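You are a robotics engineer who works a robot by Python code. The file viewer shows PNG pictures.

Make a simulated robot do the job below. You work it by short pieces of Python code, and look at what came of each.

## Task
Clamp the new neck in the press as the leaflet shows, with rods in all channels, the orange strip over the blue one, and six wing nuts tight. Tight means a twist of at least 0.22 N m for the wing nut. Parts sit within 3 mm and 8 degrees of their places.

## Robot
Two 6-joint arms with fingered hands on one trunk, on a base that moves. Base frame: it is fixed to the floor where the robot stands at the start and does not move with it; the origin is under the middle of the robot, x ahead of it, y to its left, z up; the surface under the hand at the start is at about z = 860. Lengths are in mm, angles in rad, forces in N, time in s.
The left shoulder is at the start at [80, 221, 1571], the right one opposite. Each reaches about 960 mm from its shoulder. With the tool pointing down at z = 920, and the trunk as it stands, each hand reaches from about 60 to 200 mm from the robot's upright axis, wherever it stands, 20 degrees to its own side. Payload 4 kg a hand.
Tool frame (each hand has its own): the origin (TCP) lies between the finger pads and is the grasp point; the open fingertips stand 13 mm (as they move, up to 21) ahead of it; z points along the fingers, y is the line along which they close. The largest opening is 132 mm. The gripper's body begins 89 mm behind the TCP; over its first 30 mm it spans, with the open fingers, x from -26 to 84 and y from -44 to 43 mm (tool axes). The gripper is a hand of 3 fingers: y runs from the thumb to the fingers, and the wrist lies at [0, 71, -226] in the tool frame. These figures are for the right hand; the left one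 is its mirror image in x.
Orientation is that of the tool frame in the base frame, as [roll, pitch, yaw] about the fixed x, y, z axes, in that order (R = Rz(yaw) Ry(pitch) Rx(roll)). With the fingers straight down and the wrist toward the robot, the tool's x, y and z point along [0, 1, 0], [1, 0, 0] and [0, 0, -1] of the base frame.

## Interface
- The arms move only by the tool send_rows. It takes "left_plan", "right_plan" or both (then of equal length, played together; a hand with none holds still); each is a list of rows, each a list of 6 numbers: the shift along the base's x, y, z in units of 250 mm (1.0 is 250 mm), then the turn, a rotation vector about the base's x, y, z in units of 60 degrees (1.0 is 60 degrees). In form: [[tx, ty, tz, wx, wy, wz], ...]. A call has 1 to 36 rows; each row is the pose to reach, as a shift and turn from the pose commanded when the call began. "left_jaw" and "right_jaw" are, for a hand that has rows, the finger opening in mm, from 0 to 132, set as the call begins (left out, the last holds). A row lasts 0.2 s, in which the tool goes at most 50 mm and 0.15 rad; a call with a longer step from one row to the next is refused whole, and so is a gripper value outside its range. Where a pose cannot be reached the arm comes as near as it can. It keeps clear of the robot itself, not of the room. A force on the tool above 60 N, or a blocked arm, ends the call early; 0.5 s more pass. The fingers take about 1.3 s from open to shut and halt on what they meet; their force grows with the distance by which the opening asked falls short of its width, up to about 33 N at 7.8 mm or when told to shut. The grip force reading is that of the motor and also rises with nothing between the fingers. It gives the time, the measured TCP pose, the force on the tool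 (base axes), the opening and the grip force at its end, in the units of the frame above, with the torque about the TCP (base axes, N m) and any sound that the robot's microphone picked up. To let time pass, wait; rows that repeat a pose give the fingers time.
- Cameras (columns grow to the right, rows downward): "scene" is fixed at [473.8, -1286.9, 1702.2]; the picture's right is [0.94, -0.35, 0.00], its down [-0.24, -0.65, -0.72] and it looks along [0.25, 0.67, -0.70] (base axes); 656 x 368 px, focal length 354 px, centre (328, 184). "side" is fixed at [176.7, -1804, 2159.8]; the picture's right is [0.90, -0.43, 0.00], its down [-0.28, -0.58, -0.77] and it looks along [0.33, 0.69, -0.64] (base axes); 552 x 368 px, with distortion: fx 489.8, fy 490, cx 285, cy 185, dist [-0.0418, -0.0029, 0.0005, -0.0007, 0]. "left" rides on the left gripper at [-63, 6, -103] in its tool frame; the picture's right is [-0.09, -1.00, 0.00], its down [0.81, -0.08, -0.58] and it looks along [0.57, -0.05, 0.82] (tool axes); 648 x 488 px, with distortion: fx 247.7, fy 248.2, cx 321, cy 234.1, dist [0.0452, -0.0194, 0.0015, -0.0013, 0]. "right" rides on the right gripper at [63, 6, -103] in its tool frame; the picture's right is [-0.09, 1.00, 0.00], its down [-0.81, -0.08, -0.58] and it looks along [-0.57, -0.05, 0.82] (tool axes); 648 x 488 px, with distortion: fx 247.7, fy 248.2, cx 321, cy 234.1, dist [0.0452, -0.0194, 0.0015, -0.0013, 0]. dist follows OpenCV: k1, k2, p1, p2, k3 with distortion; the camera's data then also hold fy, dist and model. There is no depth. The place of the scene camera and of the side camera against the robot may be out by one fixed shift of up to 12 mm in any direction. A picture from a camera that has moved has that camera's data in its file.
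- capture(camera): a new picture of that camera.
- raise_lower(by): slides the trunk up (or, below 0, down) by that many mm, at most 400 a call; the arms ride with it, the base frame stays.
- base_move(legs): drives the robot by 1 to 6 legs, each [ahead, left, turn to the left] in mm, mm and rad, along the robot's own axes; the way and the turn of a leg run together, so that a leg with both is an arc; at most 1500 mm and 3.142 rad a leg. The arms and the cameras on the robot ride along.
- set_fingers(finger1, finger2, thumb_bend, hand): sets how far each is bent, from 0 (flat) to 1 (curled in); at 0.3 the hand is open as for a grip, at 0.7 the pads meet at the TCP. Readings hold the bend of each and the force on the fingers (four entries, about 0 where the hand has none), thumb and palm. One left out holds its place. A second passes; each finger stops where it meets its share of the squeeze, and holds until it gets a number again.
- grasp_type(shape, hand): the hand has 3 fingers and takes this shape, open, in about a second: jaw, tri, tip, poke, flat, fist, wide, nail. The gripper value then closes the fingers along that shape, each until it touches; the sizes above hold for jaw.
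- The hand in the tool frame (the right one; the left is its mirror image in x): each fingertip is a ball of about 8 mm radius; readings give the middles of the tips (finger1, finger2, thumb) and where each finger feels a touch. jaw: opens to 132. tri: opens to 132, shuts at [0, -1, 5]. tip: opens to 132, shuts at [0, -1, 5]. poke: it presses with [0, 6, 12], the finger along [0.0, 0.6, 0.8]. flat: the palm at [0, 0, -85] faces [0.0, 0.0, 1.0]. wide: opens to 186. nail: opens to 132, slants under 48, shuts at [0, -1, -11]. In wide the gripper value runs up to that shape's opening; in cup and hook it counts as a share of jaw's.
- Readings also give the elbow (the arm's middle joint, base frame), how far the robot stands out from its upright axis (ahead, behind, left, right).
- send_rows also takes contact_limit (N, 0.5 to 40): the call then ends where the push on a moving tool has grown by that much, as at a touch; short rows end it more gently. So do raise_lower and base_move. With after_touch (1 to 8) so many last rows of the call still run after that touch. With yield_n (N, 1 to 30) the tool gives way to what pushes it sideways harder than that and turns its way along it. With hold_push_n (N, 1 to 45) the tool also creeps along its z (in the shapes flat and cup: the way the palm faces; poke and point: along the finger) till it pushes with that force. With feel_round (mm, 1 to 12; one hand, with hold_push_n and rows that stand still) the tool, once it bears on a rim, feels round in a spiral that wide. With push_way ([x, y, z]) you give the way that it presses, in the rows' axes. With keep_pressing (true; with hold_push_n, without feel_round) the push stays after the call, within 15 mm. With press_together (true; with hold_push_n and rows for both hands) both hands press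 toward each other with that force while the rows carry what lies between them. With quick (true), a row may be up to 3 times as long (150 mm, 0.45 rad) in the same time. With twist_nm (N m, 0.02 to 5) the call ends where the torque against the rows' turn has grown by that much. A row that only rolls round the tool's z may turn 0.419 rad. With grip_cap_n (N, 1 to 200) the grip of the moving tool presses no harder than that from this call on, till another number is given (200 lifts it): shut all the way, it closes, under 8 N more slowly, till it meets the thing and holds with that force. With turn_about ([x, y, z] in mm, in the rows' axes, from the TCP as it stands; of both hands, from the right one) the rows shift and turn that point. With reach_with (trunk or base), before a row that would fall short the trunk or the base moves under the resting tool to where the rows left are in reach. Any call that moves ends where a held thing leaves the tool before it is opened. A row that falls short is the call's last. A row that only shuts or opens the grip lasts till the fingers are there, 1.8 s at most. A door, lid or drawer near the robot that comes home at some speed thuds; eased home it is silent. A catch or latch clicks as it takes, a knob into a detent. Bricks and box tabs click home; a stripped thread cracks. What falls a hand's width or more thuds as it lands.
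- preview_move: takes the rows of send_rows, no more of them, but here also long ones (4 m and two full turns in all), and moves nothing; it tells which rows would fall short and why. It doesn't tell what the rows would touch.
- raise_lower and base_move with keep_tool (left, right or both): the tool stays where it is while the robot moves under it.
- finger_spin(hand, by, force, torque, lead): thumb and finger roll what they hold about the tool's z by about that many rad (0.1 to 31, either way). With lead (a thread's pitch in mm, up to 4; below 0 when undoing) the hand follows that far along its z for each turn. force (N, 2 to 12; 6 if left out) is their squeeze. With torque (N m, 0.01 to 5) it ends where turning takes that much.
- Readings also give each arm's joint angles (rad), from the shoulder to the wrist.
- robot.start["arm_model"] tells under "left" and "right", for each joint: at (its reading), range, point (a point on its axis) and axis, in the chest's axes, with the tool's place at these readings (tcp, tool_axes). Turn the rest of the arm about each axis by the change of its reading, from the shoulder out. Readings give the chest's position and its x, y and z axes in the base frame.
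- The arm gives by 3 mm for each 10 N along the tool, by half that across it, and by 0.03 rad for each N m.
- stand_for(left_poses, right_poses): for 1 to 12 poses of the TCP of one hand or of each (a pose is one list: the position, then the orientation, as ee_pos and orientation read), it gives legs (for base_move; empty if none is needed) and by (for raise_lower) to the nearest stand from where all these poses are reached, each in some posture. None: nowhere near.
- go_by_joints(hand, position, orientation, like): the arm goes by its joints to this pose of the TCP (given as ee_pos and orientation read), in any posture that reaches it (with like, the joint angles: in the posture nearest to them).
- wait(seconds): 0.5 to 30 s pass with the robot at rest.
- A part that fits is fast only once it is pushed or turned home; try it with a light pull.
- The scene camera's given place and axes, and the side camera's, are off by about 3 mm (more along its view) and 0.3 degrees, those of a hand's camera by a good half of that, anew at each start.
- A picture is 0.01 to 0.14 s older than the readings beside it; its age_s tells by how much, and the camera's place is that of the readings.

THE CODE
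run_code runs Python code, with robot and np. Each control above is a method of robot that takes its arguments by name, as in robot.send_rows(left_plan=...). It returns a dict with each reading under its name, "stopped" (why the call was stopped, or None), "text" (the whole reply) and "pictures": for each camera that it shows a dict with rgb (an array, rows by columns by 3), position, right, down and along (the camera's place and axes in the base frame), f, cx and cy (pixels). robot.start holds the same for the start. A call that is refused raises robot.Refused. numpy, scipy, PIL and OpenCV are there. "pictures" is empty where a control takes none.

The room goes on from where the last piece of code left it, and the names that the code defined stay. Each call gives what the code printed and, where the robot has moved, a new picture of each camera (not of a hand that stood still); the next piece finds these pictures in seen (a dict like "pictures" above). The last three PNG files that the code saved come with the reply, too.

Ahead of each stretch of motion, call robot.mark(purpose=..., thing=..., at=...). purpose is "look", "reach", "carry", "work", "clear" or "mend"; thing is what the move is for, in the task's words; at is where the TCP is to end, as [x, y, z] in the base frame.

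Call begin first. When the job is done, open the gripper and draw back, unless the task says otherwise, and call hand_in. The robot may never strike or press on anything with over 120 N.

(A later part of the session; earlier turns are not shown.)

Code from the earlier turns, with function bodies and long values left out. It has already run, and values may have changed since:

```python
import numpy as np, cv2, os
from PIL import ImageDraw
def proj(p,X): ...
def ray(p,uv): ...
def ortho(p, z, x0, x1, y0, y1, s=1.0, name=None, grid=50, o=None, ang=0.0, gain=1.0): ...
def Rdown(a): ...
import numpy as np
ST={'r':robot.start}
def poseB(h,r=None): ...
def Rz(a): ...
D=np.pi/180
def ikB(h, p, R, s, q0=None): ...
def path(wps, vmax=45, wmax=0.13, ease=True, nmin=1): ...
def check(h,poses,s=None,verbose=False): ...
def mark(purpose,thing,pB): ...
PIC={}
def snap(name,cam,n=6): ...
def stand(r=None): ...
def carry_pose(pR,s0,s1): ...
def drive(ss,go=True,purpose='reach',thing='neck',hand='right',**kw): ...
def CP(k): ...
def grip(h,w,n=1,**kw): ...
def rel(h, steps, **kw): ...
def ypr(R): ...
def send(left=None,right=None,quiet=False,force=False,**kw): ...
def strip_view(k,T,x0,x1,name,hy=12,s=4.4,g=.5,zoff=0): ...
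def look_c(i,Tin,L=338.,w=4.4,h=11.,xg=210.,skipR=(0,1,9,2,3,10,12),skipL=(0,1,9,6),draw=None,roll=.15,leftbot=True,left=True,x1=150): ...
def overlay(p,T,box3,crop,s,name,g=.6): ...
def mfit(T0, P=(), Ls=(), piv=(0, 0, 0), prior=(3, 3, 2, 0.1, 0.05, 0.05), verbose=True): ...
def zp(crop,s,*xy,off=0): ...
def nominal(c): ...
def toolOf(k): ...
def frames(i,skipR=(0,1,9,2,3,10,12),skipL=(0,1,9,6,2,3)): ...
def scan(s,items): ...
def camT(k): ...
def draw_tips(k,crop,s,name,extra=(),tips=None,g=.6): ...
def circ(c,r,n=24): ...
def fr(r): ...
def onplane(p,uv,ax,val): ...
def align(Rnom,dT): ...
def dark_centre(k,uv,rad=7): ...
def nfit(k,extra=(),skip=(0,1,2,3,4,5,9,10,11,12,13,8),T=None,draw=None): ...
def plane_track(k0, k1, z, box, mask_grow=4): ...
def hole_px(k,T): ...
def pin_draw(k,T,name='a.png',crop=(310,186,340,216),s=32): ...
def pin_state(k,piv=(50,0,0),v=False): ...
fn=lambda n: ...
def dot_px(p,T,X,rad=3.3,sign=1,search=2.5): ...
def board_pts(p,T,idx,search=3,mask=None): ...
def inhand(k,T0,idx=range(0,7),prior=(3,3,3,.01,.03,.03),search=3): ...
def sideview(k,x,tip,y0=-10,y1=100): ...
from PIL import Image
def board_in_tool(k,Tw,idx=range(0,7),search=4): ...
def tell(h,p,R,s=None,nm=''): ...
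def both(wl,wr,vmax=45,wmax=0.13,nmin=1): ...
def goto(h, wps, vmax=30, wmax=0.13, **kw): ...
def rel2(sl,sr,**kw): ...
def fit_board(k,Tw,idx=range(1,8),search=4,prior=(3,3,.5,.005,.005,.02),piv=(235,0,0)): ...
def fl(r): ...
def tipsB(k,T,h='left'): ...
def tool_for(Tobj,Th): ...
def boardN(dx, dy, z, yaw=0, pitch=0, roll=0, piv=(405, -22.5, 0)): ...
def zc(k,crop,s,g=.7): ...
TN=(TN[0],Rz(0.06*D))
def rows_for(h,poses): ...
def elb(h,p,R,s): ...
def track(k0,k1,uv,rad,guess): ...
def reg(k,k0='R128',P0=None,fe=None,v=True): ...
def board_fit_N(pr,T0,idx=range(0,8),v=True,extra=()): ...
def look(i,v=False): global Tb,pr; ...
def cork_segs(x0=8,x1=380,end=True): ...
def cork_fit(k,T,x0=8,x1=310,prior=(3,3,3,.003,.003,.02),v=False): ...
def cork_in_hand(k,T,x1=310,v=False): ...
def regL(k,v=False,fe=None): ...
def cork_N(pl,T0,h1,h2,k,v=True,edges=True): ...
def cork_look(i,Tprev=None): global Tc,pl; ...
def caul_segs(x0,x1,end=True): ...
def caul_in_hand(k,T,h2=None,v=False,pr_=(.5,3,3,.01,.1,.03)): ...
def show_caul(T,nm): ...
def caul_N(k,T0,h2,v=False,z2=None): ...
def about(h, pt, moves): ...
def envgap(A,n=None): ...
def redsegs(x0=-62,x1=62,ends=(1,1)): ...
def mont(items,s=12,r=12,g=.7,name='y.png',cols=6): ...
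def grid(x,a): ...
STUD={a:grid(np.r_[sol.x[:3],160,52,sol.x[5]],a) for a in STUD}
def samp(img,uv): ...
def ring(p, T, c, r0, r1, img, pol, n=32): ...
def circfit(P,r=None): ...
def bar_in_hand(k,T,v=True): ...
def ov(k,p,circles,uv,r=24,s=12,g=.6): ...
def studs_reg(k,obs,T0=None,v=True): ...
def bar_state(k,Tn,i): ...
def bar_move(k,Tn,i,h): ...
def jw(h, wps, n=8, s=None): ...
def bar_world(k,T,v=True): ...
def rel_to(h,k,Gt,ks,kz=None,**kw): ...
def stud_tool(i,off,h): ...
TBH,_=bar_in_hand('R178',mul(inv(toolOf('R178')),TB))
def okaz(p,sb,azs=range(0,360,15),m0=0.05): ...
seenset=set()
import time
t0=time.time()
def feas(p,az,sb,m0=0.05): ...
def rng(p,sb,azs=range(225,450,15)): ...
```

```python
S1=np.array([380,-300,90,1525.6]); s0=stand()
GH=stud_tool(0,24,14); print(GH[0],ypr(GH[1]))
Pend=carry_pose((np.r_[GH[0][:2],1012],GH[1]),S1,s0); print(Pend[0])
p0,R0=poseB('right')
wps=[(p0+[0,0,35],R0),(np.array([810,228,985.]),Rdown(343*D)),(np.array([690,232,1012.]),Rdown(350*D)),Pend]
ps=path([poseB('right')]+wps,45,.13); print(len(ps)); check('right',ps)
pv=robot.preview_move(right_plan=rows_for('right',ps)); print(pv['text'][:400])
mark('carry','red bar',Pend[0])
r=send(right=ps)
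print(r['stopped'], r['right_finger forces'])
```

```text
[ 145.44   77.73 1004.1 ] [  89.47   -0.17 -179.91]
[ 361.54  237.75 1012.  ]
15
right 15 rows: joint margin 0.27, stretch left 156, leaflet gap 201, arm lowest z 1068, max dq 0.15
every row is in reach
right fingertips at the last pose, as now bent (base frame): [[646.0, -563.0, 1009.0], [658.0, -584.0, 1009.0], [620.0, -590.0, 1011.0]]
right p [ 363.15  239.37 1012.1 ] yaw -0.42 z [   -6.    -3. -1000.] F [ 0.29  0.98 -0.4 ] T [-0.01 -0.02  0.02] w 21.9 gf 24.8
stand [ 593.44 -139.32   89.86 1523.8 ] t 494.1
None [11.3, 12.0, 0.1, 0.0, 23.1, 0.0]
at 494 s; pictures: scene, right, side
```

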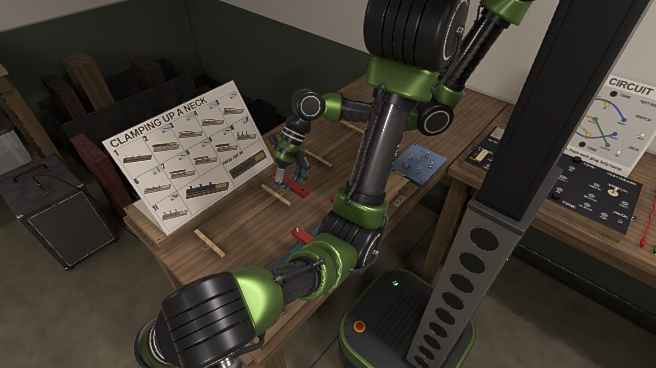

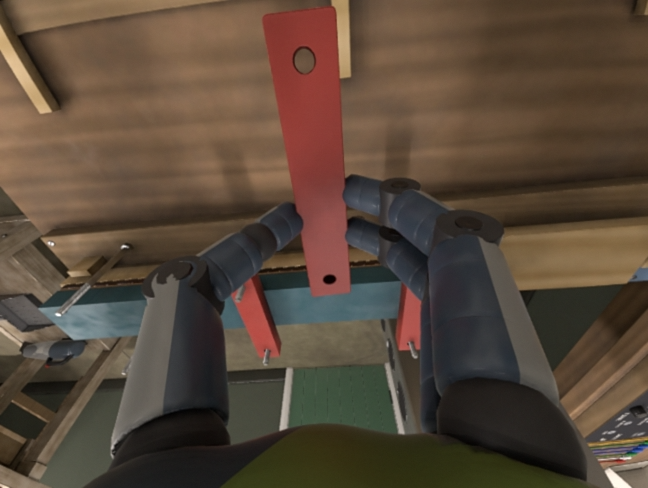

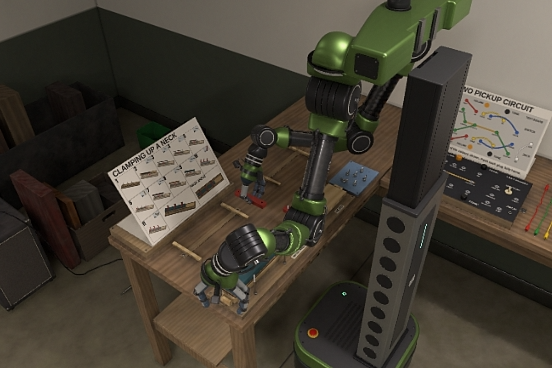

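```python
snap('R179','right')
TBH0=TBH
TBH,e=bar_in_hand('R179',TBH); print(TBH0[0],ypr(TBH0[1]),e)
r=drive([[380,-300,90]],True,'carry','red bar')
snap('R180','right')
Image.fromarray(zc('R180',(0,0,648,488),1.5)).save('a.png')
p=CP('R180')
its=[('R180',proj(p,TN[0]+TN[1]@STUD[a])) for a in [(0,0),(0,1),(1,0),(1,1),(2,0),(2,1)]]
print([np.round(i[1],1) for i in its])
its=[i for i in its if 0<i[1][0]<648 and 0<i[1][1]<488]
mont(its,s=8,r=16)
```

```text
hole 52 [52.   -0.01  3.93] 0.03
  hole -52 [-52.01   0.01   3.35] 0.17
R179 bar [12.61  0.38 -1.39] [ -0.29  -0.31 179.91] bottom ring [52  0] 0 9
[12.4   0.52 -0.67] [ -0.59  -0.17 179.91] [  0.    0.  -15.5]
legs [[-160.95, 213.242, 0.003]] gaps leg/shelf/leg2/amp/col/col2 [  78.   62.   42. 1373.  237.  152.] leaflet gap [528. 206.]
left p [-317.75 -214.64 1145.  ] yaw -60.46 z [   -4.    -3. -1000.] F [-0.05 -0.31 -1.  ] T [-0.01 -0.03 -0.03] w 71.1 gf 0.1
right p [ 151.61   79.91 1012.9 ] yaw -0.47 z [   -2.    -1. -1000.] F [ 1.41  0.72 -0.9 ] T [ 0.01  0.   -0.04] w 21.9 gf 25.3
stand [ 381.34 -299.39   89.75 1523.3 ] t 496.9
[array([286.1, 244.5]), array([244.6,  70.2]), array([521.7, 225.1]), array([603. ,  26.4]), array([-1000., -1000.]), array([-1000., -1000.])]
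at 497 s; pictures: scene, right, left, side, a.png, y.png
```

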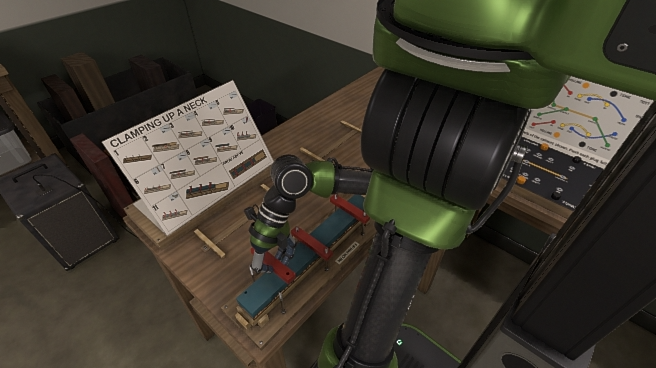

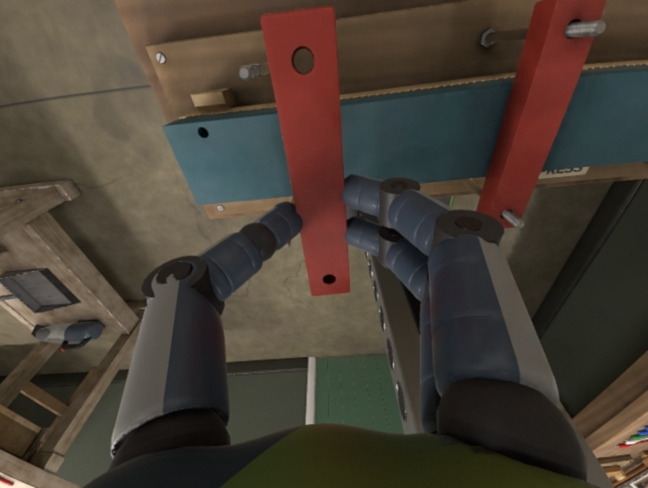

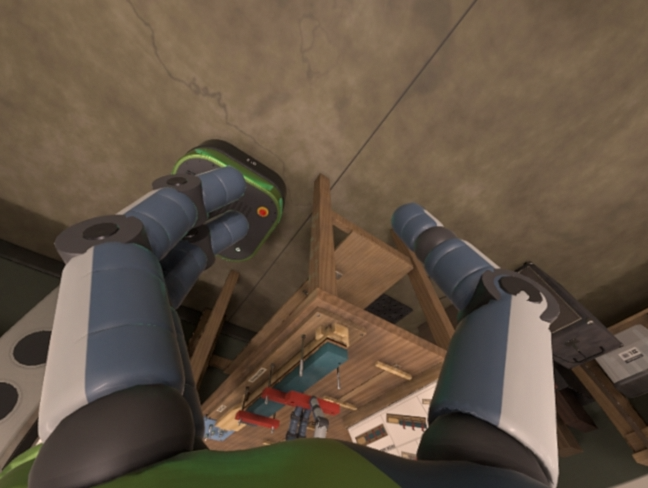

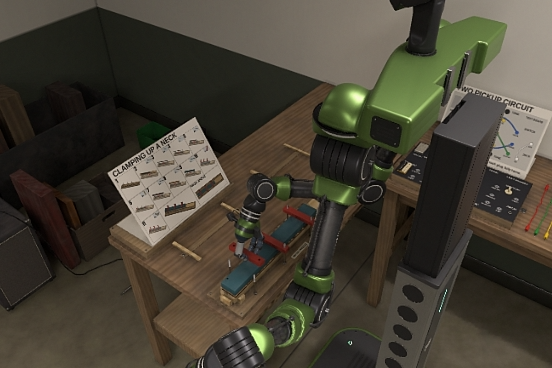

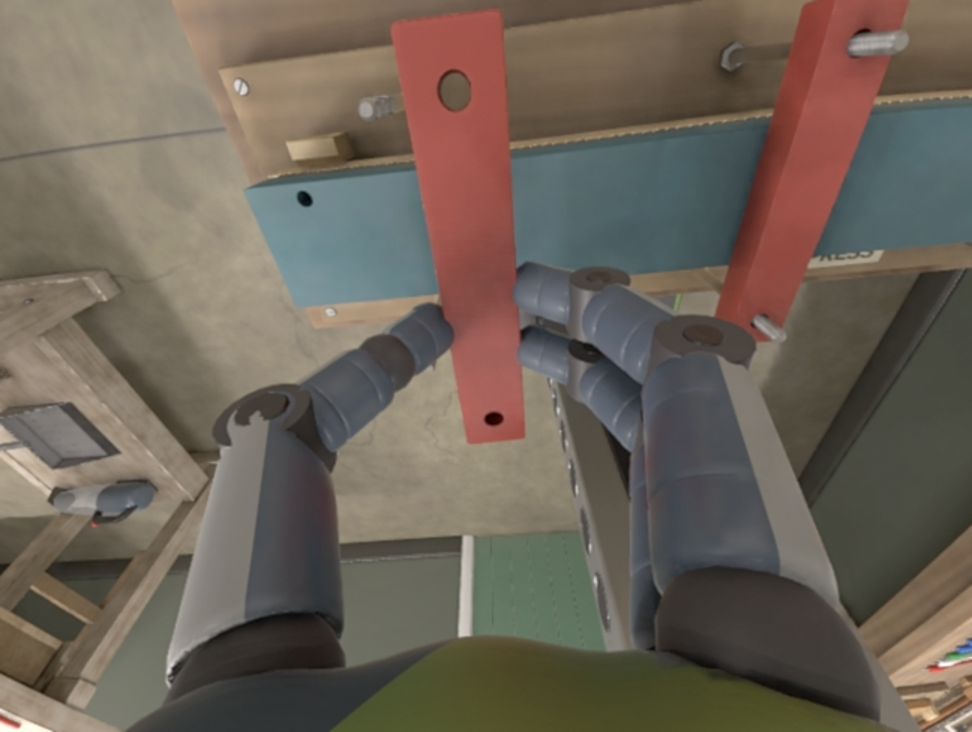

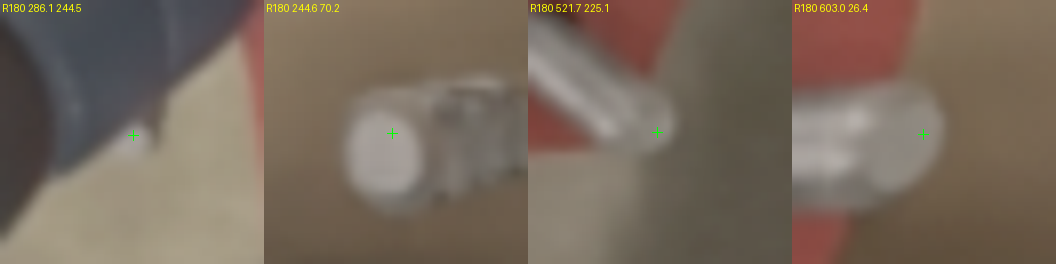

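```python
T2,e=bar_in_hand('R180',TBH)
obs=[((0,1),(243.6,72.6)),((1,1),(601.0,27.5)),((1,0),(521.4,223.8))]
Tn=studs_reg('R180',obs); print(Tn[0],ypr(Tn[1]))
its=[('R180',proj(p,Tn[0]+Tn[1]@STUD[a])) for a in [(0,0),(0,1),(1,0),(1,1)]]
pc=camT('R180')
its+=[('R180',proj(pc,T2[0]+T2[1]@[x,0,0])) for x in (52,-52)]
mont(its,s=8,r=18,cols=3)
TBH=T2
d,w=bar_move('R180',Tn,0,4)
```

```text
hole 52 [52.   -0.01  3.89] 0.01
  hole -52 [-51.96  -0.     3.52] 0.12
R180 bar [12.65  0.17 -1.19] [ -0.52  -0.28 179.91] bottom ring [52  0] 2 9
  res/sig [ 1.4  0.4 -0.  -2.1 -1.7  2.5] 
  dx [-0.4  -0.93  0.61] drot [0.19 0.4  0.28]  sd [0.17 0.11 0.55 0.14 0.24 0.05]
[ 47.01  88.62 911.96] [0.34 0.4  0.19]
R180 front [29.74  1.94 22.62] back [30.27  1.94 21.77] ypr [89.74  0.47 -0.43]
move [-29.95  -2.18 -18.09] [0.47 0.43 0.29]
at 497 s; pictures: y.png
```

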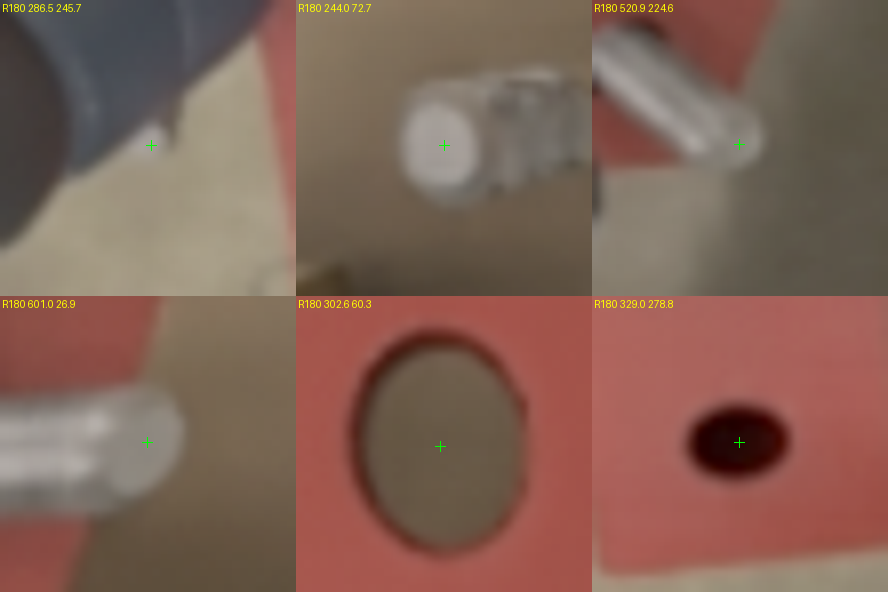

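```python
obs=[((0,1),(243.5,72.6)),((1,1),(601.0,27.3)),((1,0),(521.0,224.0)),((0,0),(285.5,244.4))]
Tn=studs_reg('R180',obs); print(Tn[0],ypr(Tn[1]))
d,w=bar_move('R180',Tn,0,4)
w[:2]*=.5
mark('carry','red bar',poseB('right')[0]+d)
r=rel('right',[np.r_[d[:2]*a,d[2]*b,w*a] for a,b in [(.4,.2),(.8,.55),(1,.9),(1,1)]])
snap('R181','right')
p=CP('R181'); pc=camT('R181')
T,b=bar_state('R181',Tn,0)
its=[('R181',proj(p,Tn[0]+Tn[1]@STUD[a])) for a in [(0,0),(0,1),(1,0),(1,1)]]
print([np.round(i[1],1) for i in its])
its=[i for i in its if 0<i[1][0]<648 and 0<i[1][1]<488]
its+=[('R181',proj(pc,TBH[0]+TBH[1]@[52,0,z])) for z in (0,-15.5)]
mont(its,s=8,r=18,cols=3,g=.5)
```

```text
res/sig [ 0.5 -0.5 -0.2 -1.7 -1.9  2.4  1.8  0.9] 
  dx [-0.79 -0.83 -0.33] drot [ 0.31 -0.08  0.26]  sd [0.14 0.11 0.35 0.13 0.15 0.05]
[ 47.14  88.88 910.28] [ 0.32 -0.08  0.31]
R180 front [30.36  1.9  23.52] back [30.84  1.89 22.46] ypr [89.76  0.59  0.05]
move [-30.52  -2.11 -19.17] [ 0.59 -0.05  0.27]
right p [121.12  77.37 994.3 ] yaw -0.41 z [   -4.     4. -1000.] F [ 0.95 -1.41 -1.3 ] T [-0.03 -0.02  0.  ] w 22.0 gf 24.9
stand [ 379.57 -300.59   89.75 1525.4 ] t 498.3
R181 front [-0.32 -0.58  4.37] back [ 0.44 -0.58  3.93] ypr [89.61  0.24  0.14]
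[array([328.6, 255.9]), array([304.3,  58.3]), array([598.3, 234.2]), array([-1000., -1000.])]
at 498 s; pictures: scene, right, side, y.png
```

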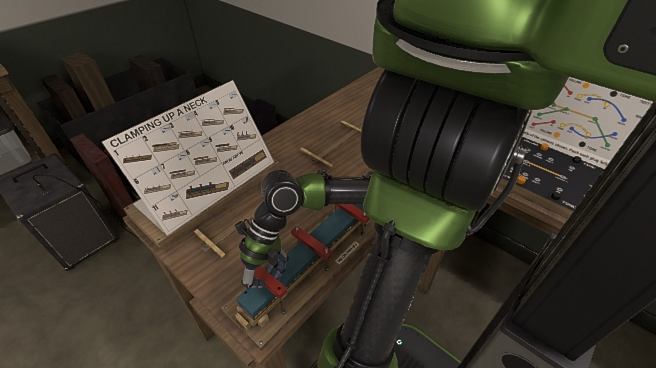

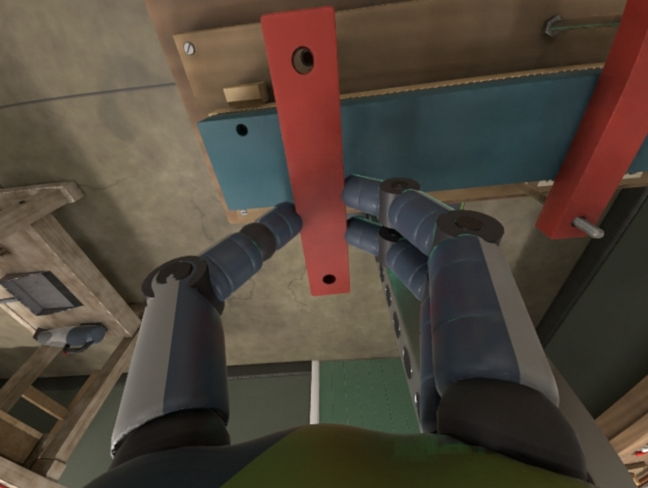

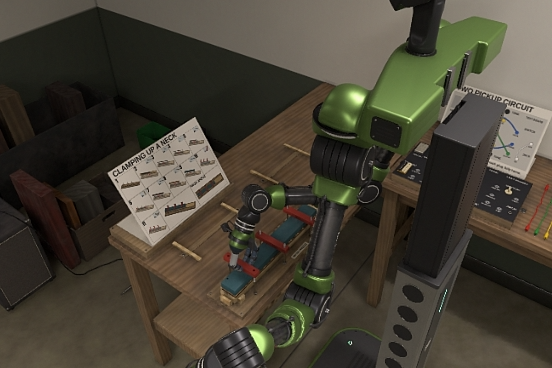

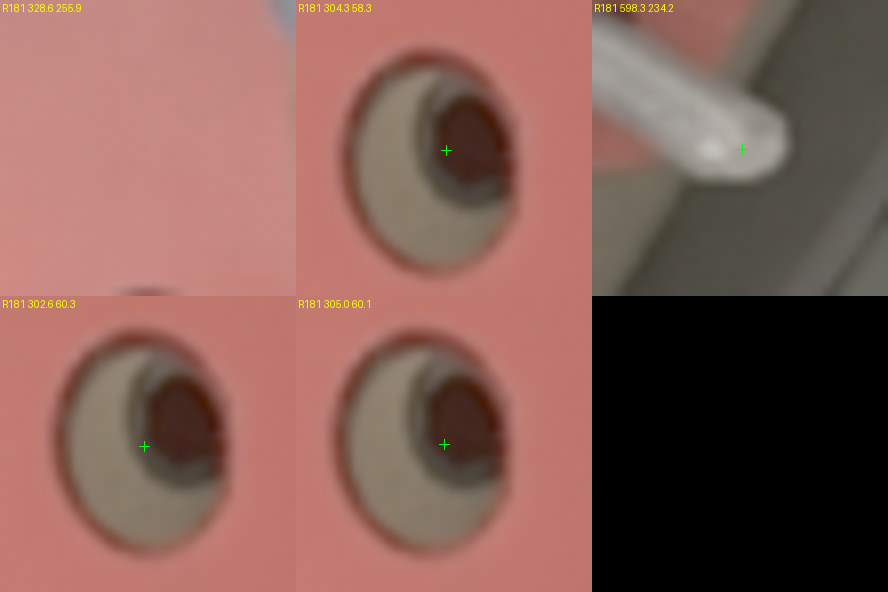

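```python
uv=dark_centre('R181',(307.7,56.7),8)[0]; print(uv)
Tn2=mfit(Tn,[(p,STUD[(0,1)],np.array([307.7,56.8]),.3),(p,STUD[(1,0)],np.array([600.2,233.7]),.4)],piv=STUD[(0,1)],prior=(2,2,.7,.002,.002,.003),verbose=True)
d,w=bar_move('R181',Tn2,0,0)
```

```text
[307.15  57.29]
  res/sig [-0.1  0.1  0.1 -0.1] 
  dx [ 1.42  0.33 -0.2 ] drot [ 0.01  0.01 -0.09]  sd [0.12 0.09 0.37 0.11 0.11 0.06]
R181 front [-1.58 -0.91  4.59] back [-0.98 -0.92  4.13] ypr [89.7   0.25  0.12]
move [ 1.32  0.88 -4.41] [ 0.25 -0.12  0.33]
at 498 s; pictures: none, as the robot has not moved
```

```python
mark('carry','red bar',[122.4,78.3,959])
dd=np.array([1.25,.8]); ww=np.array([.1,0,.3])*D
steps=[np.r_[dd,-z,ww] for z in (1,3,5.5,9,14,19,24,29,33,36,39)]
r=rel('right',steps,contact_limit=5); print(r['stopped'])
snap('R182','right'); print(poseB('right')[0])
```

```text
STOPPED: stopped in row 11 (right hand): the force on the tool changed by as much as was asked; the commanded pose now lies on the row's line, as far along as the tool got
right p [121.28  78.31 959.2 ] yaw -0.01 z [   -3.     2. -1000.] F [ 0.7 -0.6 -0.3] T [-0.04  0.03 -0.04] w 20.1 gf 24.9
stand [ 379.3  -300.45   89.75 1525.3 ] t 501.2
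stopped in row 11 (right hand): the force on the tool changed by as much as was asked; the commanded pose now lies on the row's line, as far along as the tool got
[121.28  78.31 959.2 ]
at 501 s; pictures: scene, right, side
```

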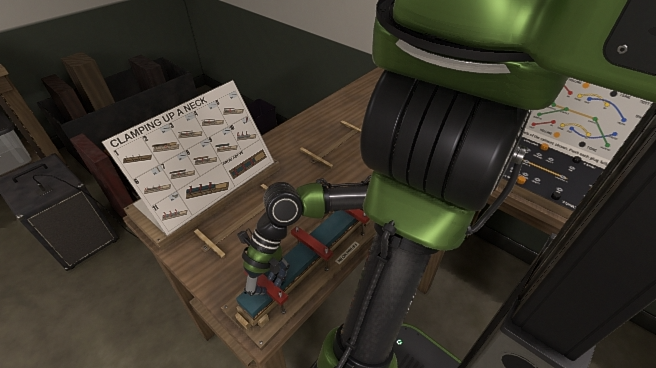

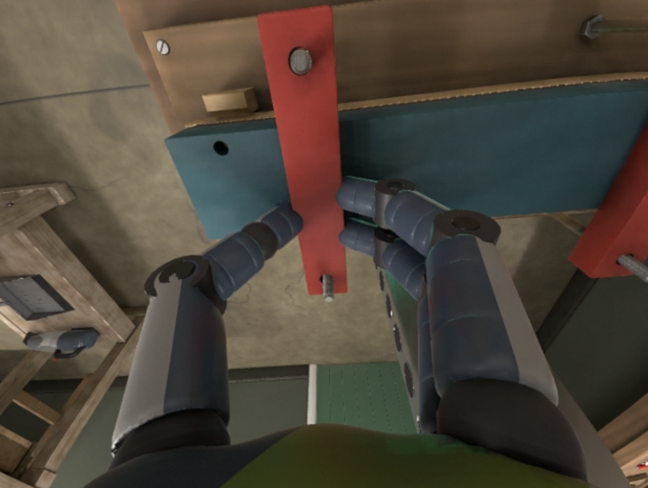

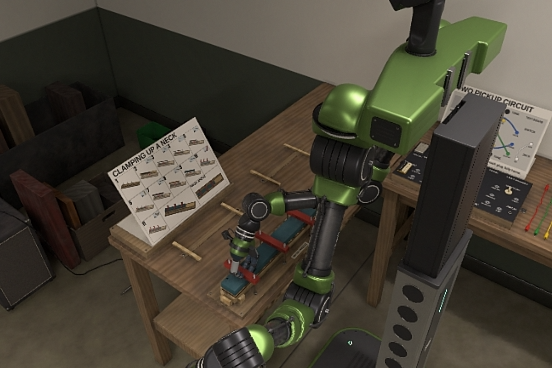

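```python
def onx(p,uv,x):
    v=ray(p,np.array(uv,float))[0]; t=(x-p['position'][0])/v[0]; return p['position']+v*t
def show_side(k,x,name,y0=-70,y1=70,z0=-80,z1=25,s=6):
    pc=camT(k); ys=np.arange(y0,y1,1/s); zs=np.arange(z0,z1,1/s); Y,Z=np.meshgrid(ys,zs)
    uv=proj(pc,np.stack([np.full_like(Y,x),Y,Z],-1)).astype(np.float32)
    im=cv2.remap(PIC[k]['rgb'],uv[...,0],uv[...,1],cv2.INTER_CUBIC); im=(255*(im/255.)**.6).astype(np.uint8)
    I=Image.fromarray(im); d=ImageDraw.Draw(I,'RGBA')
    for g in range(y0,y1,10): d.line([((g-y0)*s,0),((g-y0)*s,I.size[1])],fill=(0,255,255,70)); d.text(((g-y0)*s+2,2),str(g),fill=(255,255,0,255))
    for g in range(z0,z1,10): d.line([(0,(g-z0)*s),(I.size[0],(g-z0)*s)],fill=(0,255,255,70)); d.text((2,(g-z0)*s+2),str(g),fill=(255,255,0,255))
    I.save(name)
show_side('R180',0,'a.png'); show_side('R180',12,'b.png')
print([ (k,round(p['st']['right_width'],1),p['st']['right_shape']) for k,p in PIC.items() if k[0]=='R' and 'st' in p and p['st']['right_width']<14][:40])
```

```text
[('R6', 9.0, 'jaw'), ('R17', 2.0, 'jaw'), ('R18', 0.0, 'jaw'), ('R20', 4.1, 'jaw'), ('R21', 3.4, 'jaw'), ('R22', 3.2, 'jaw'), ('R23', 3.2, 'jaw'), ('R24', 3.2, 'jaw'), ('R25', 2.7, 'jaw'), ('R26', 3.4, 'jaw'), ('R27', 13.5, 'jaw'), ('R29', 0.1, 'jaw'), ('R30', 0.1, 'jaw'), ('R31', 0.1, 'jaw'), ('R45', 0.0, 'nail'), ('R46', 0.0, 'nail'), ('R47', 0.0, 'nail'), ('R48', 0.0, 'nail'), ('R49', 0.0, 'nail'), ('R50', 0.0, 'nail'), ('R51', 9.7, 'nail'), ('R54', 2.0, 'nail'), ('R55', 1.9, 'nail'), ('R56', 1.7, 'nail'), ('R57', 1.7, 'nail'), ('R58', 1.7, 'nail'), ('R60', 1.3, 'nail'), ('R61', 13.2, 'nail'), ('R64', 2.0, 'nail'), ('R65', 2.0, 'nail'), ('R66', 2.0, 'nail'), ('R67', 2.0, 'nail'), ('R68', 13.1, 'nail'), ('R69', 11.9, 'fingers'), ('R95', 0.0, 'nail'), ('R108',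 0.1, 'flat'), ('R109', 0.1, 'flat'), ('R110', 1.8, 'fingers'), ('R118', 8.1, 'fingers'), ('R119', 8.2, 'fingers')]
at 501 s; pictures: a.png, b.png
```

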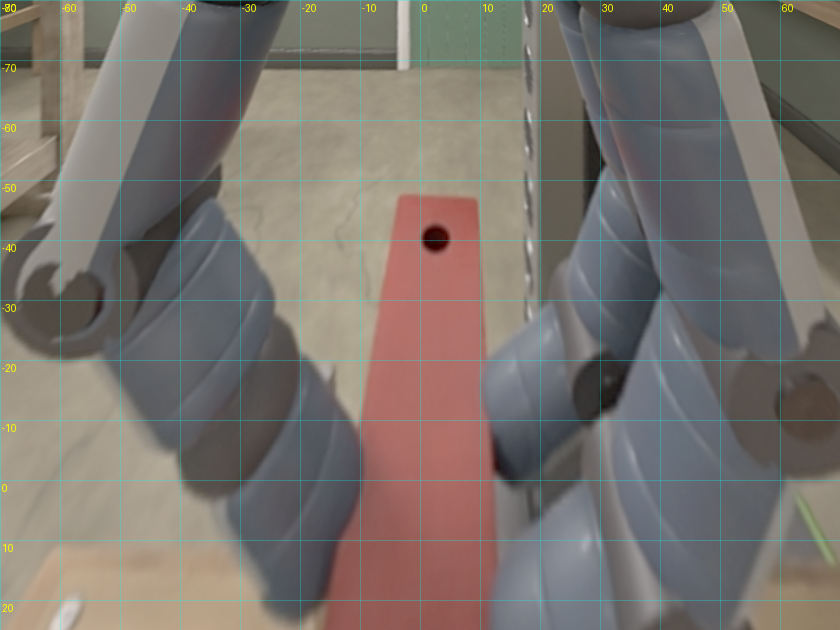

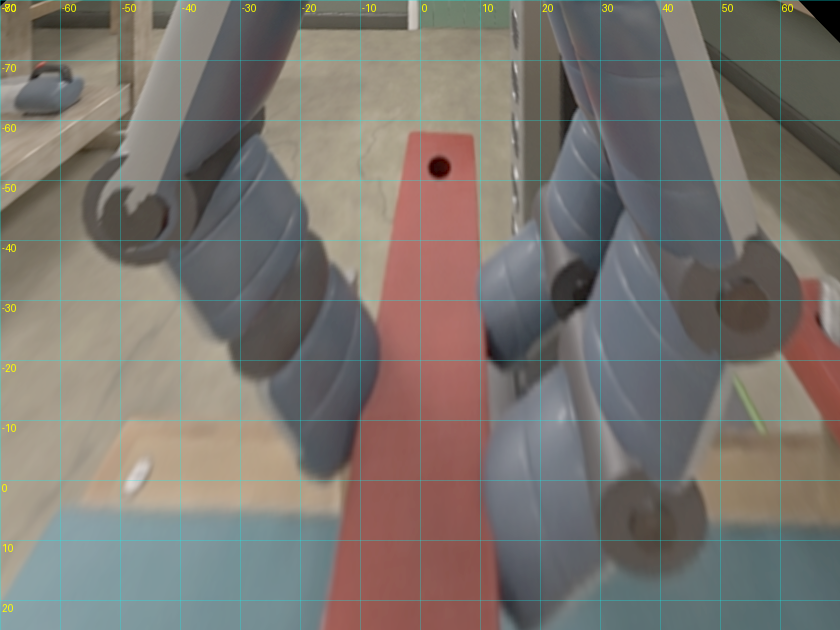

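```python
pc=camT('R180')
for nm,uv,xs in [('f1 dist',(398.5,185.5),(19,20.5,22)),('f2 dist',(390,234),(-5,-3.5,-2)),('f1 mid',(467,223),(21,22.5,24)),('th mid',(174,271),(9,10.5,12))]:
    print(nm,[np.round(onx(pc,uv,x),1) for x in xs])
Image.fromarray(np.concatenate([zc('R21',(200,130,460,330),3,.6),zc('R55',(200,130,460,330),3,.6)],0)).save('a.png')
Image.fromarray(np.concatenate([zc('R178',(280,330,430,425),6,.8),zc('R177',(285,305,435,400),6,.8)],0)).save('b.png')
```

```text
f1 dist [array([19. , 34. , -8.2]), array([ 20.5,  33.1, -11.4]), array([ 22. ,  32.2, -14.5])]
f2 dist [array([-5. , 31.9, -9. ]), array([ -3.5,  31.3, -11.1]), array([ -2. ,  30.8, -13.1])]
f1 mid [array([ 21. ,  45.3, -41.9]), array([ 22.5,  43.9, -44.1]), array([ 24. ,  42.6, -46.2])]
th mid [array([  9. , -51.1, -40. ]), array([ 10.5, -49.6, -41.7]), array([ 12. , -48. , -43.4])]
at 501 s; pictures: a.png, b.png
```

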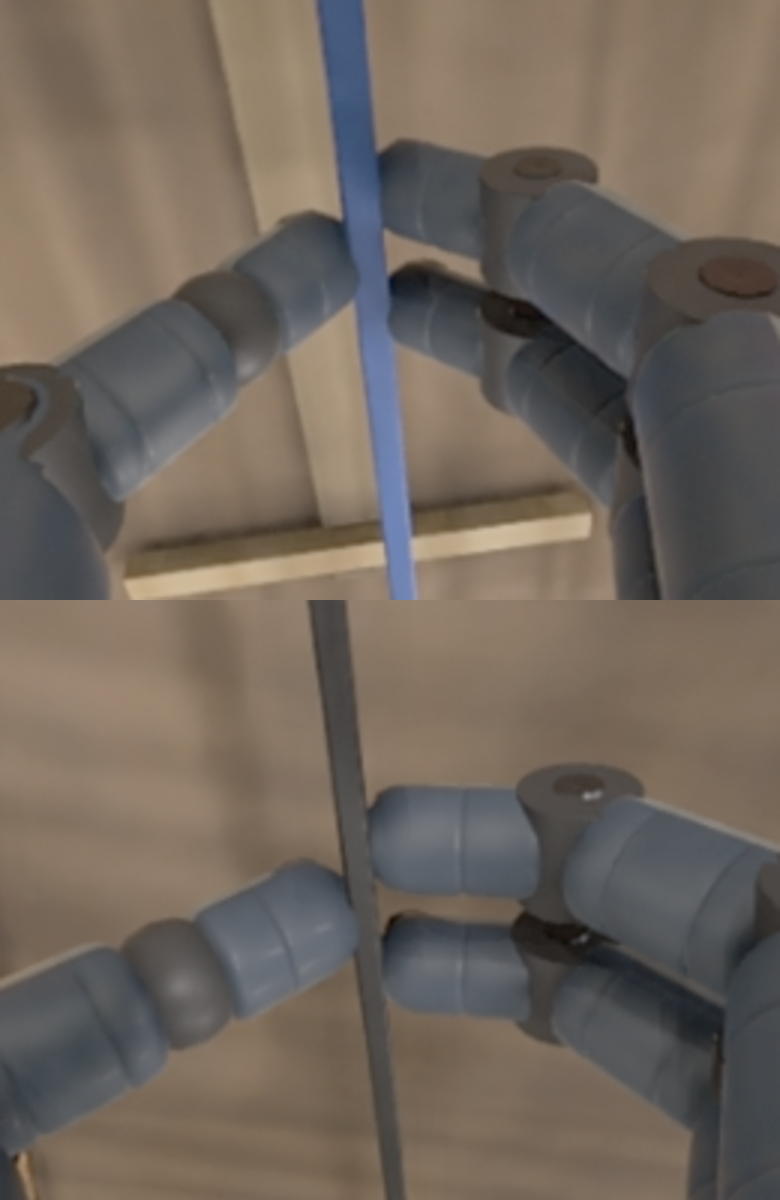

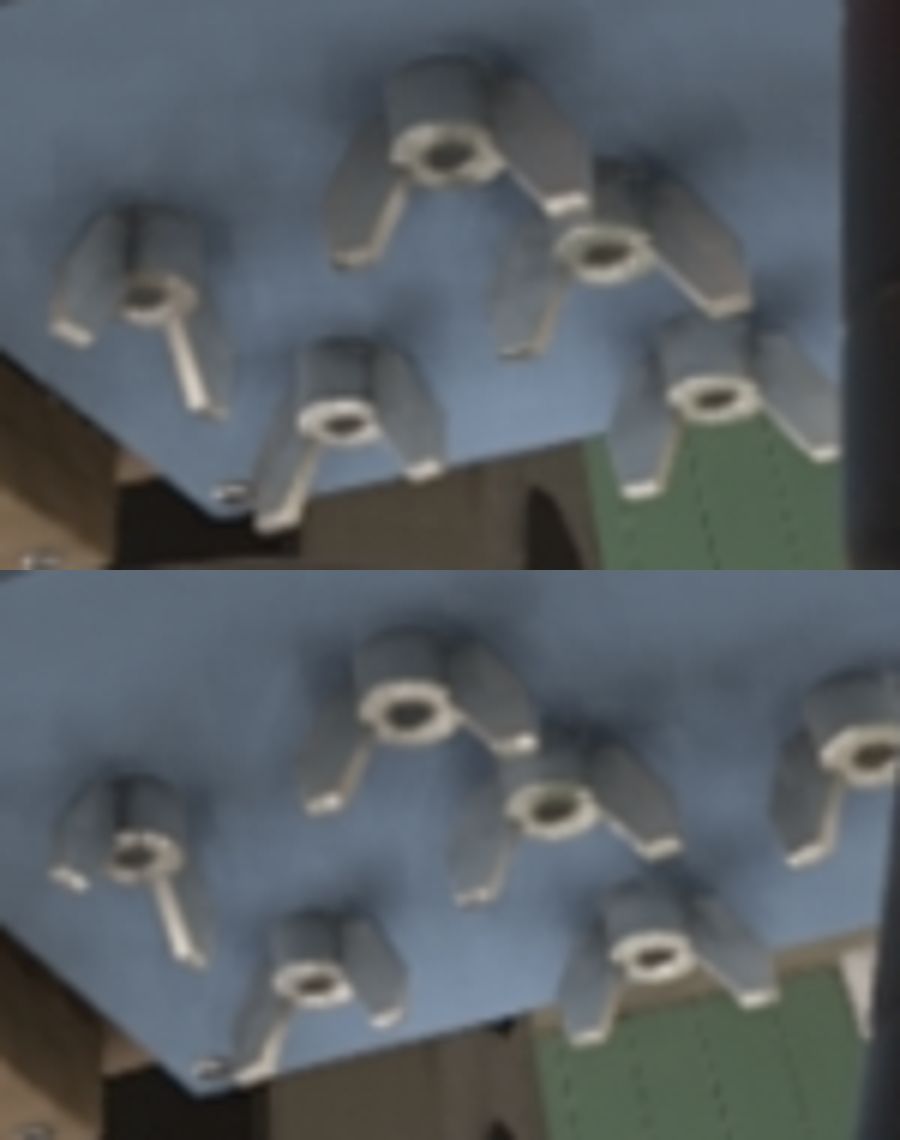

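```python
def wingview(k,c,psi,s=14,R=22,z0=866,z1=900,off=0,g=.7,p=None):
    p=p or CP(k); rs=np.arange(-R,R,1/s); zs=np.arange(z1,z0,-1/s); Rr,Z=np.meshgrid(rs,zs)
    W=np.stack([c[0]+Rr*np.cos(psi*D)-off*np.sin(psi*D),c[1]+Rr*np.sin(psi*D)+off*np.cos(psi*D),Z],-1)
    uv=proj(p,W).astype(np.float32); im=cv2.remap(PIC[k]['rgb'],uv[...,0],uv[...,1],cv2.INTER_CUBIC).astype(float)
    im=(im-im.min())/(np.percentile(im,99.5)-im.min()); im=(255*np.clip(im,0,1)**g).astype(np.uint8)
    I=Image.fromarray(im); d=ImageDraw.Draw(I,'RGBA')
    for x in range(-20,21,5): d.line([((x+R)*s,0),((x+R)*s,I.size[1])],fill=(0,255,255,70)); d.text(((x+R)*s+2,2),str(x),fill=(255,255,0,255))
    for z in range(int(z0)+4,int(z1),5): d.line([(0,(z1-z)*s),(I.size[0],(z1-z)*s)],fill=(0,255,255,70)); d.text((2,(z1-z)*s+2),str(z),fill=(255,255,0,255))
    return np.array(I)
A=[wingview('R177',(834.8,118),0),wingview('R178',(833,118.3),0)]
B=[wingview('R177',(843,42.5),0),wingview('R178',(841,43.5),0)]
Image.fromarray(np.concatenate([np.concatenate(A,1),np.concatenate(B,1)],0)).save('a.png')
for k in ('R177','R178'): print(CP(k)['position'])
```

```text
[ 892.18  284.61 1002.73]
[892.23 282.77 980.84]
at 501 s; pictures: a.png
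```

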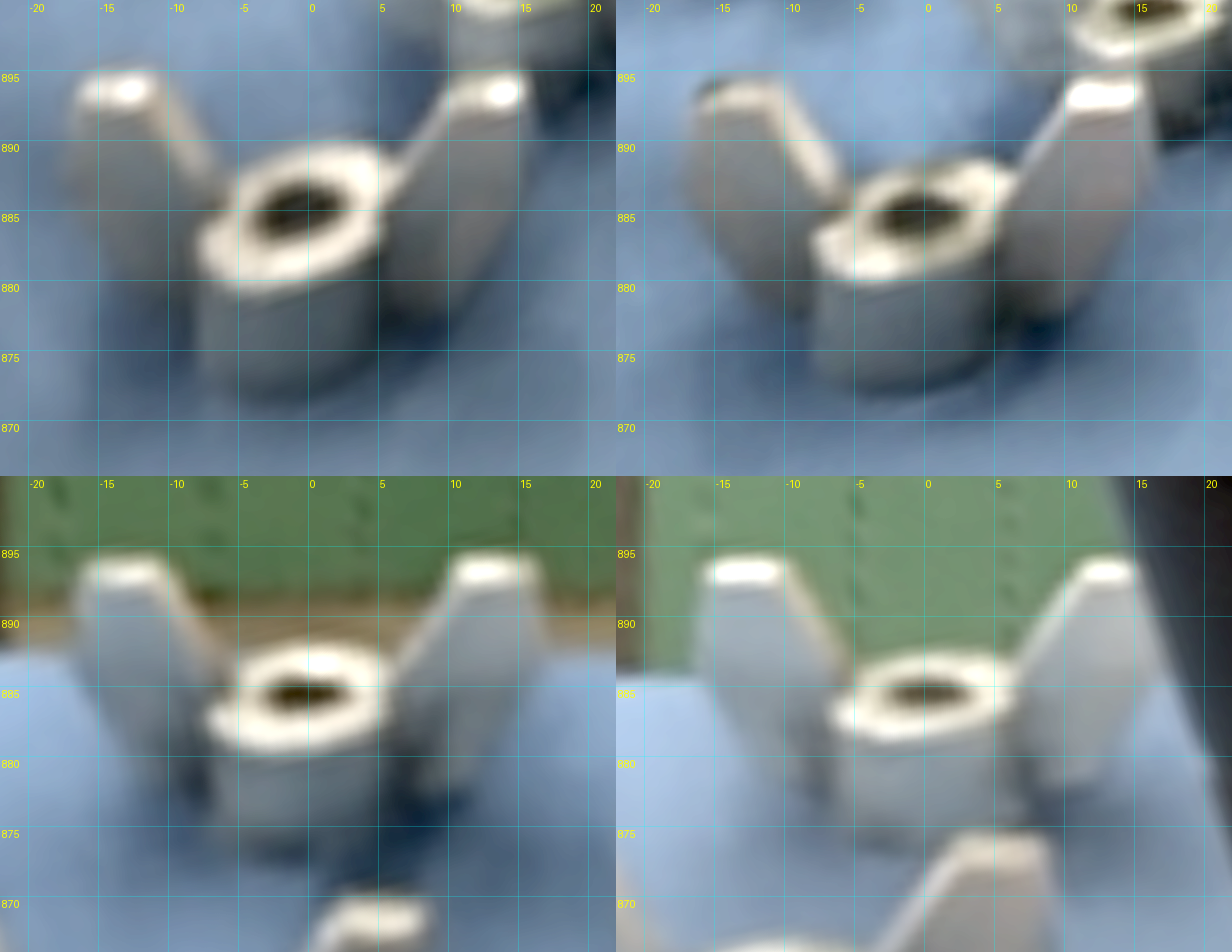

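```python
def fit(im,w,h):
    o=np.zeros((h,w,3),np.uint8); o[:min(h,im.shape[0]),:min(w,im.shape[1])]=im[:h,:w]; return o
a=[zc('R182',(308,265,348,310),10,.8),zc('R179',(45,235,140,325),5,.8),zc('R180',(555,10,615,50),8,.8),zc('R180',(232,55,275,88),10,.8)]
Image.fromarray(np.concatenate([np.concatenate([fit(a[0],480,450),fit(a[1],480,450)],1),np.concatenate([fit(a[2],480,340),fit(a[3],480,340)],1)],0)).save('a.png')
```

```text
at 501 s; pictures: a.png
```

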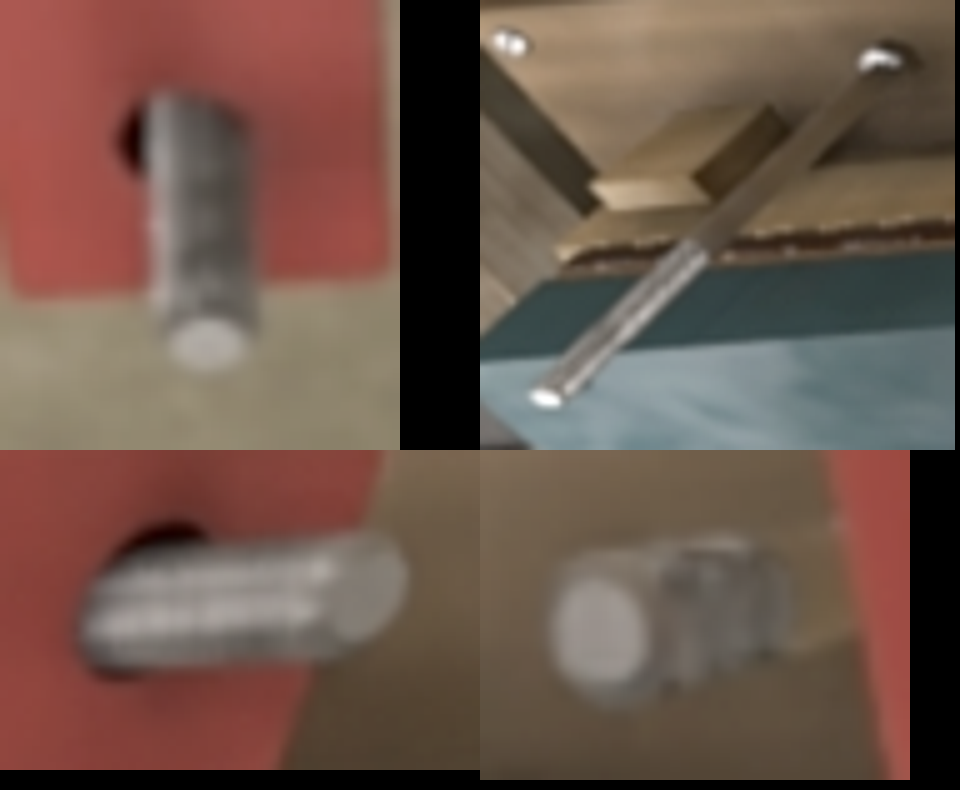

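```python
mark('clear','red bar',[121,78,1005])
grip('right',42)
p0,R0=poseB('right')
wps=[(p0+[0,0,30],R0),(np.array([150,76,1008.]),Rdown(358*D)),(np.array([460,65,1015.]),Rdown(325*D)),(np.array([740,52,985.]),Rdown(282*D)),(np.array([842,44,945.]),Rdown(270*D))]
ps=path([poseB('right')]+wps,48,.14); print(len(ps)); check('right',ps)
pv=robot.preview_move(right_plan=rows_for('right',ps)); print(pv['text'][:400])
print([round(float(np.linalg.norm(a[0]-b[0])),0) for a,b in zip(ps[:-1],ps[1:])])
```

```text
right p [122.11  77.75 960.2 ] yaw -0.01 z [   -3.     2. -1000.] F [-0.09  0.05  0.4 ] T [ 0.   -0.01  0.02] w 42.8 gf 0.1
stand [ 379.43 -300.63   89.75 1525.4 ] t 502.7
  tips [[11.8, 29.5, 5.0], [-12.8, 28.6, 4.3], [0.0, -30.7, 3.7]] ff [0.0, 0.0, 0.0, 0.0, 0.0, 0.0] touch None
18
right 18 rows: joint margin 0.29, stretch left 123, leaflet gap 324, arm lowest z 1079, max dq 0.17
right hand would fall short: row 13, 14, 15, 16, 17, 18 (row 13: the arm would meet the robot's body; short by 20.0 mm and 0.052 rad; another posture of the arm reaches the last pose; with reach_with the robot looks for a place from which the rows are in reach)
right fingertips at the last pose, as now bent (base frame): [[1174.0, -546.0, 940.0], [1152.0, -556.0, 940.0], [1136.0, -500.0, 941.0]]
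[35.0, 46.0, 46.0, 46.0, 46.0, 46.0, 46.0, 46.0, 46.0, 46.0, 46.0, 46.0, 46.0, 46.0, 46.0, 39.0, 21.0]
at 503 s; pictures: scene, right, side
```

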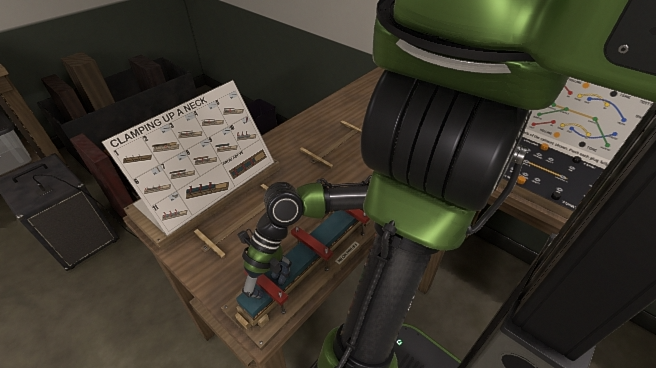

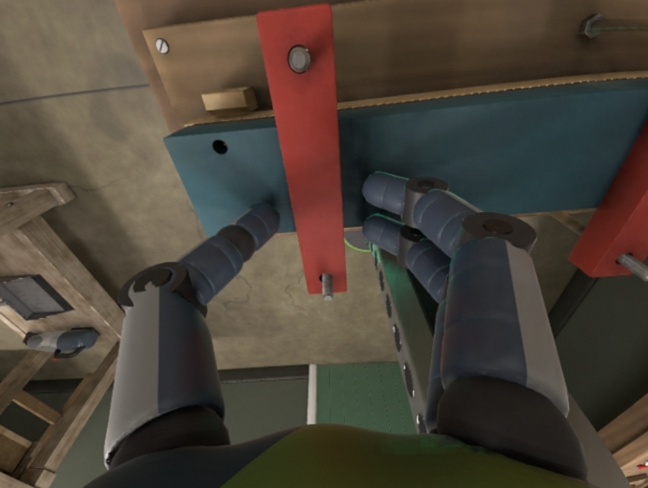

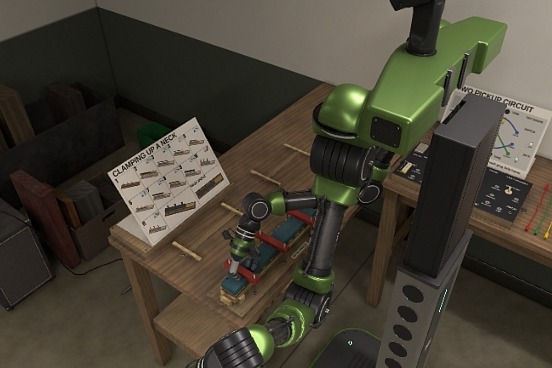

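```python
def pvw(ps):
    t=robot.preview_move(right_plan=rows_for('right',ps))['text'].split('\n')[0]; return t
def bodyd(ps):
    s=stand(); o=[]
    for p_,R_ in ps:
        e,m,sl,q=elb('right',p_,R_,s); o.append(int(np.hypot(e[0],e[1]+170)))
    return o
print(bodyd(ps))
for vb in (110,140,170):
    wps=[(p0+[0,0,30],R0),(np.array([150,82,1008.]),Rdown(358*D)),(np.array([460,vb,1012.]),Rdown(335*D)),(np.array([680,vb,990.]),Rdown(305*D)),(np.array([842,44,945.]),Rdown(270*D))]
    ps=path([poseB('right')]+wps,48,.14); print(vb,len(ps),bodyd(ps),pvw(ps))
```

```text
[356, 353, 347, 342, 338, 332, 325, 313, 298, 278, 258, 241, 233, 236, 250, 270, 289, 300]
110 19 [356, 355, 352, 350, 347, 342, 336, 328, 319, 307, 297, 291, 291, 296, 298, 298, 298, 299, 300] every row is in reach
140 19 [356, 355, 353, 353, 352, 350, 347, 342, 336, 327, 320, 316, 317, 322, 321, 315, 307, 301, 300] every row is in reach
170 19 [356, 355, 354, 355, 357, 358, 358, 358, 354, 347, 343, 341, 344, 349, 343, 329, 314, 304, 300] every row is in reach
at 503 s; pictures: scene, side
```

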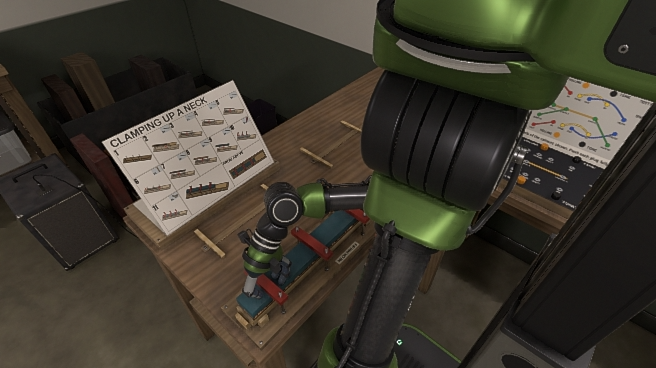

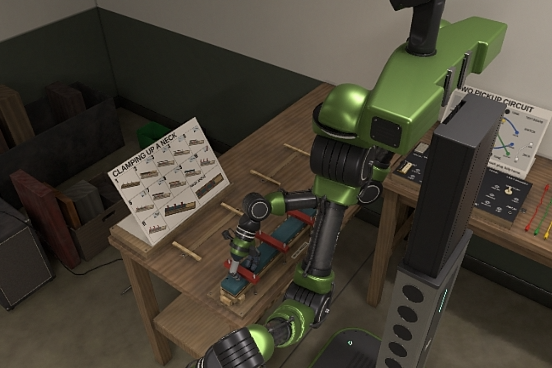

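```python
vb=110
wps=[(p0+[0,0,34],R0),(np.array([150,82,1008.]),Rdown(358*D)),(np.array([460,vb,1012.]),Rdown(335*D)),(np.array([680,vb,990.]),Rdown(305*D)),(np.array([842,44,945.]),Rdown(270*D))]
ps=path([poseB('right')]+wps,48,.14); print(np.round([a[0] for a in ps[:3]]))
mark('reach','wing nut',[842,44,945])
r=send(right=ps); print(r['stopped'])
snap('R183','right')
Image.fromarray(zc('R183',(0,0,648,488),1.5)).save('a.png')
Image.fromarray(ortho(CP('R183'),891,750,930,10,160,s=5,name='b.png',grid=20,gain=1.6))
```

```text
[[ 122.   78.  981.]
 [ 143.   81. 1007.]
 [ 188.   87. 1009.]]
right p [841.8  44.1 945.2] yaw -89.74 z [    3.     2. -1000.] F [ 0.55  0.61 -0.1 ] T [ 0.    0.01 -0.01] w 43.0 gf 0.2
stand [ 381.55 -299.84   89.75 1523.6 ] t 507.1
None
at 507 s; pictures: scene, right, side, a.png, b.png
```

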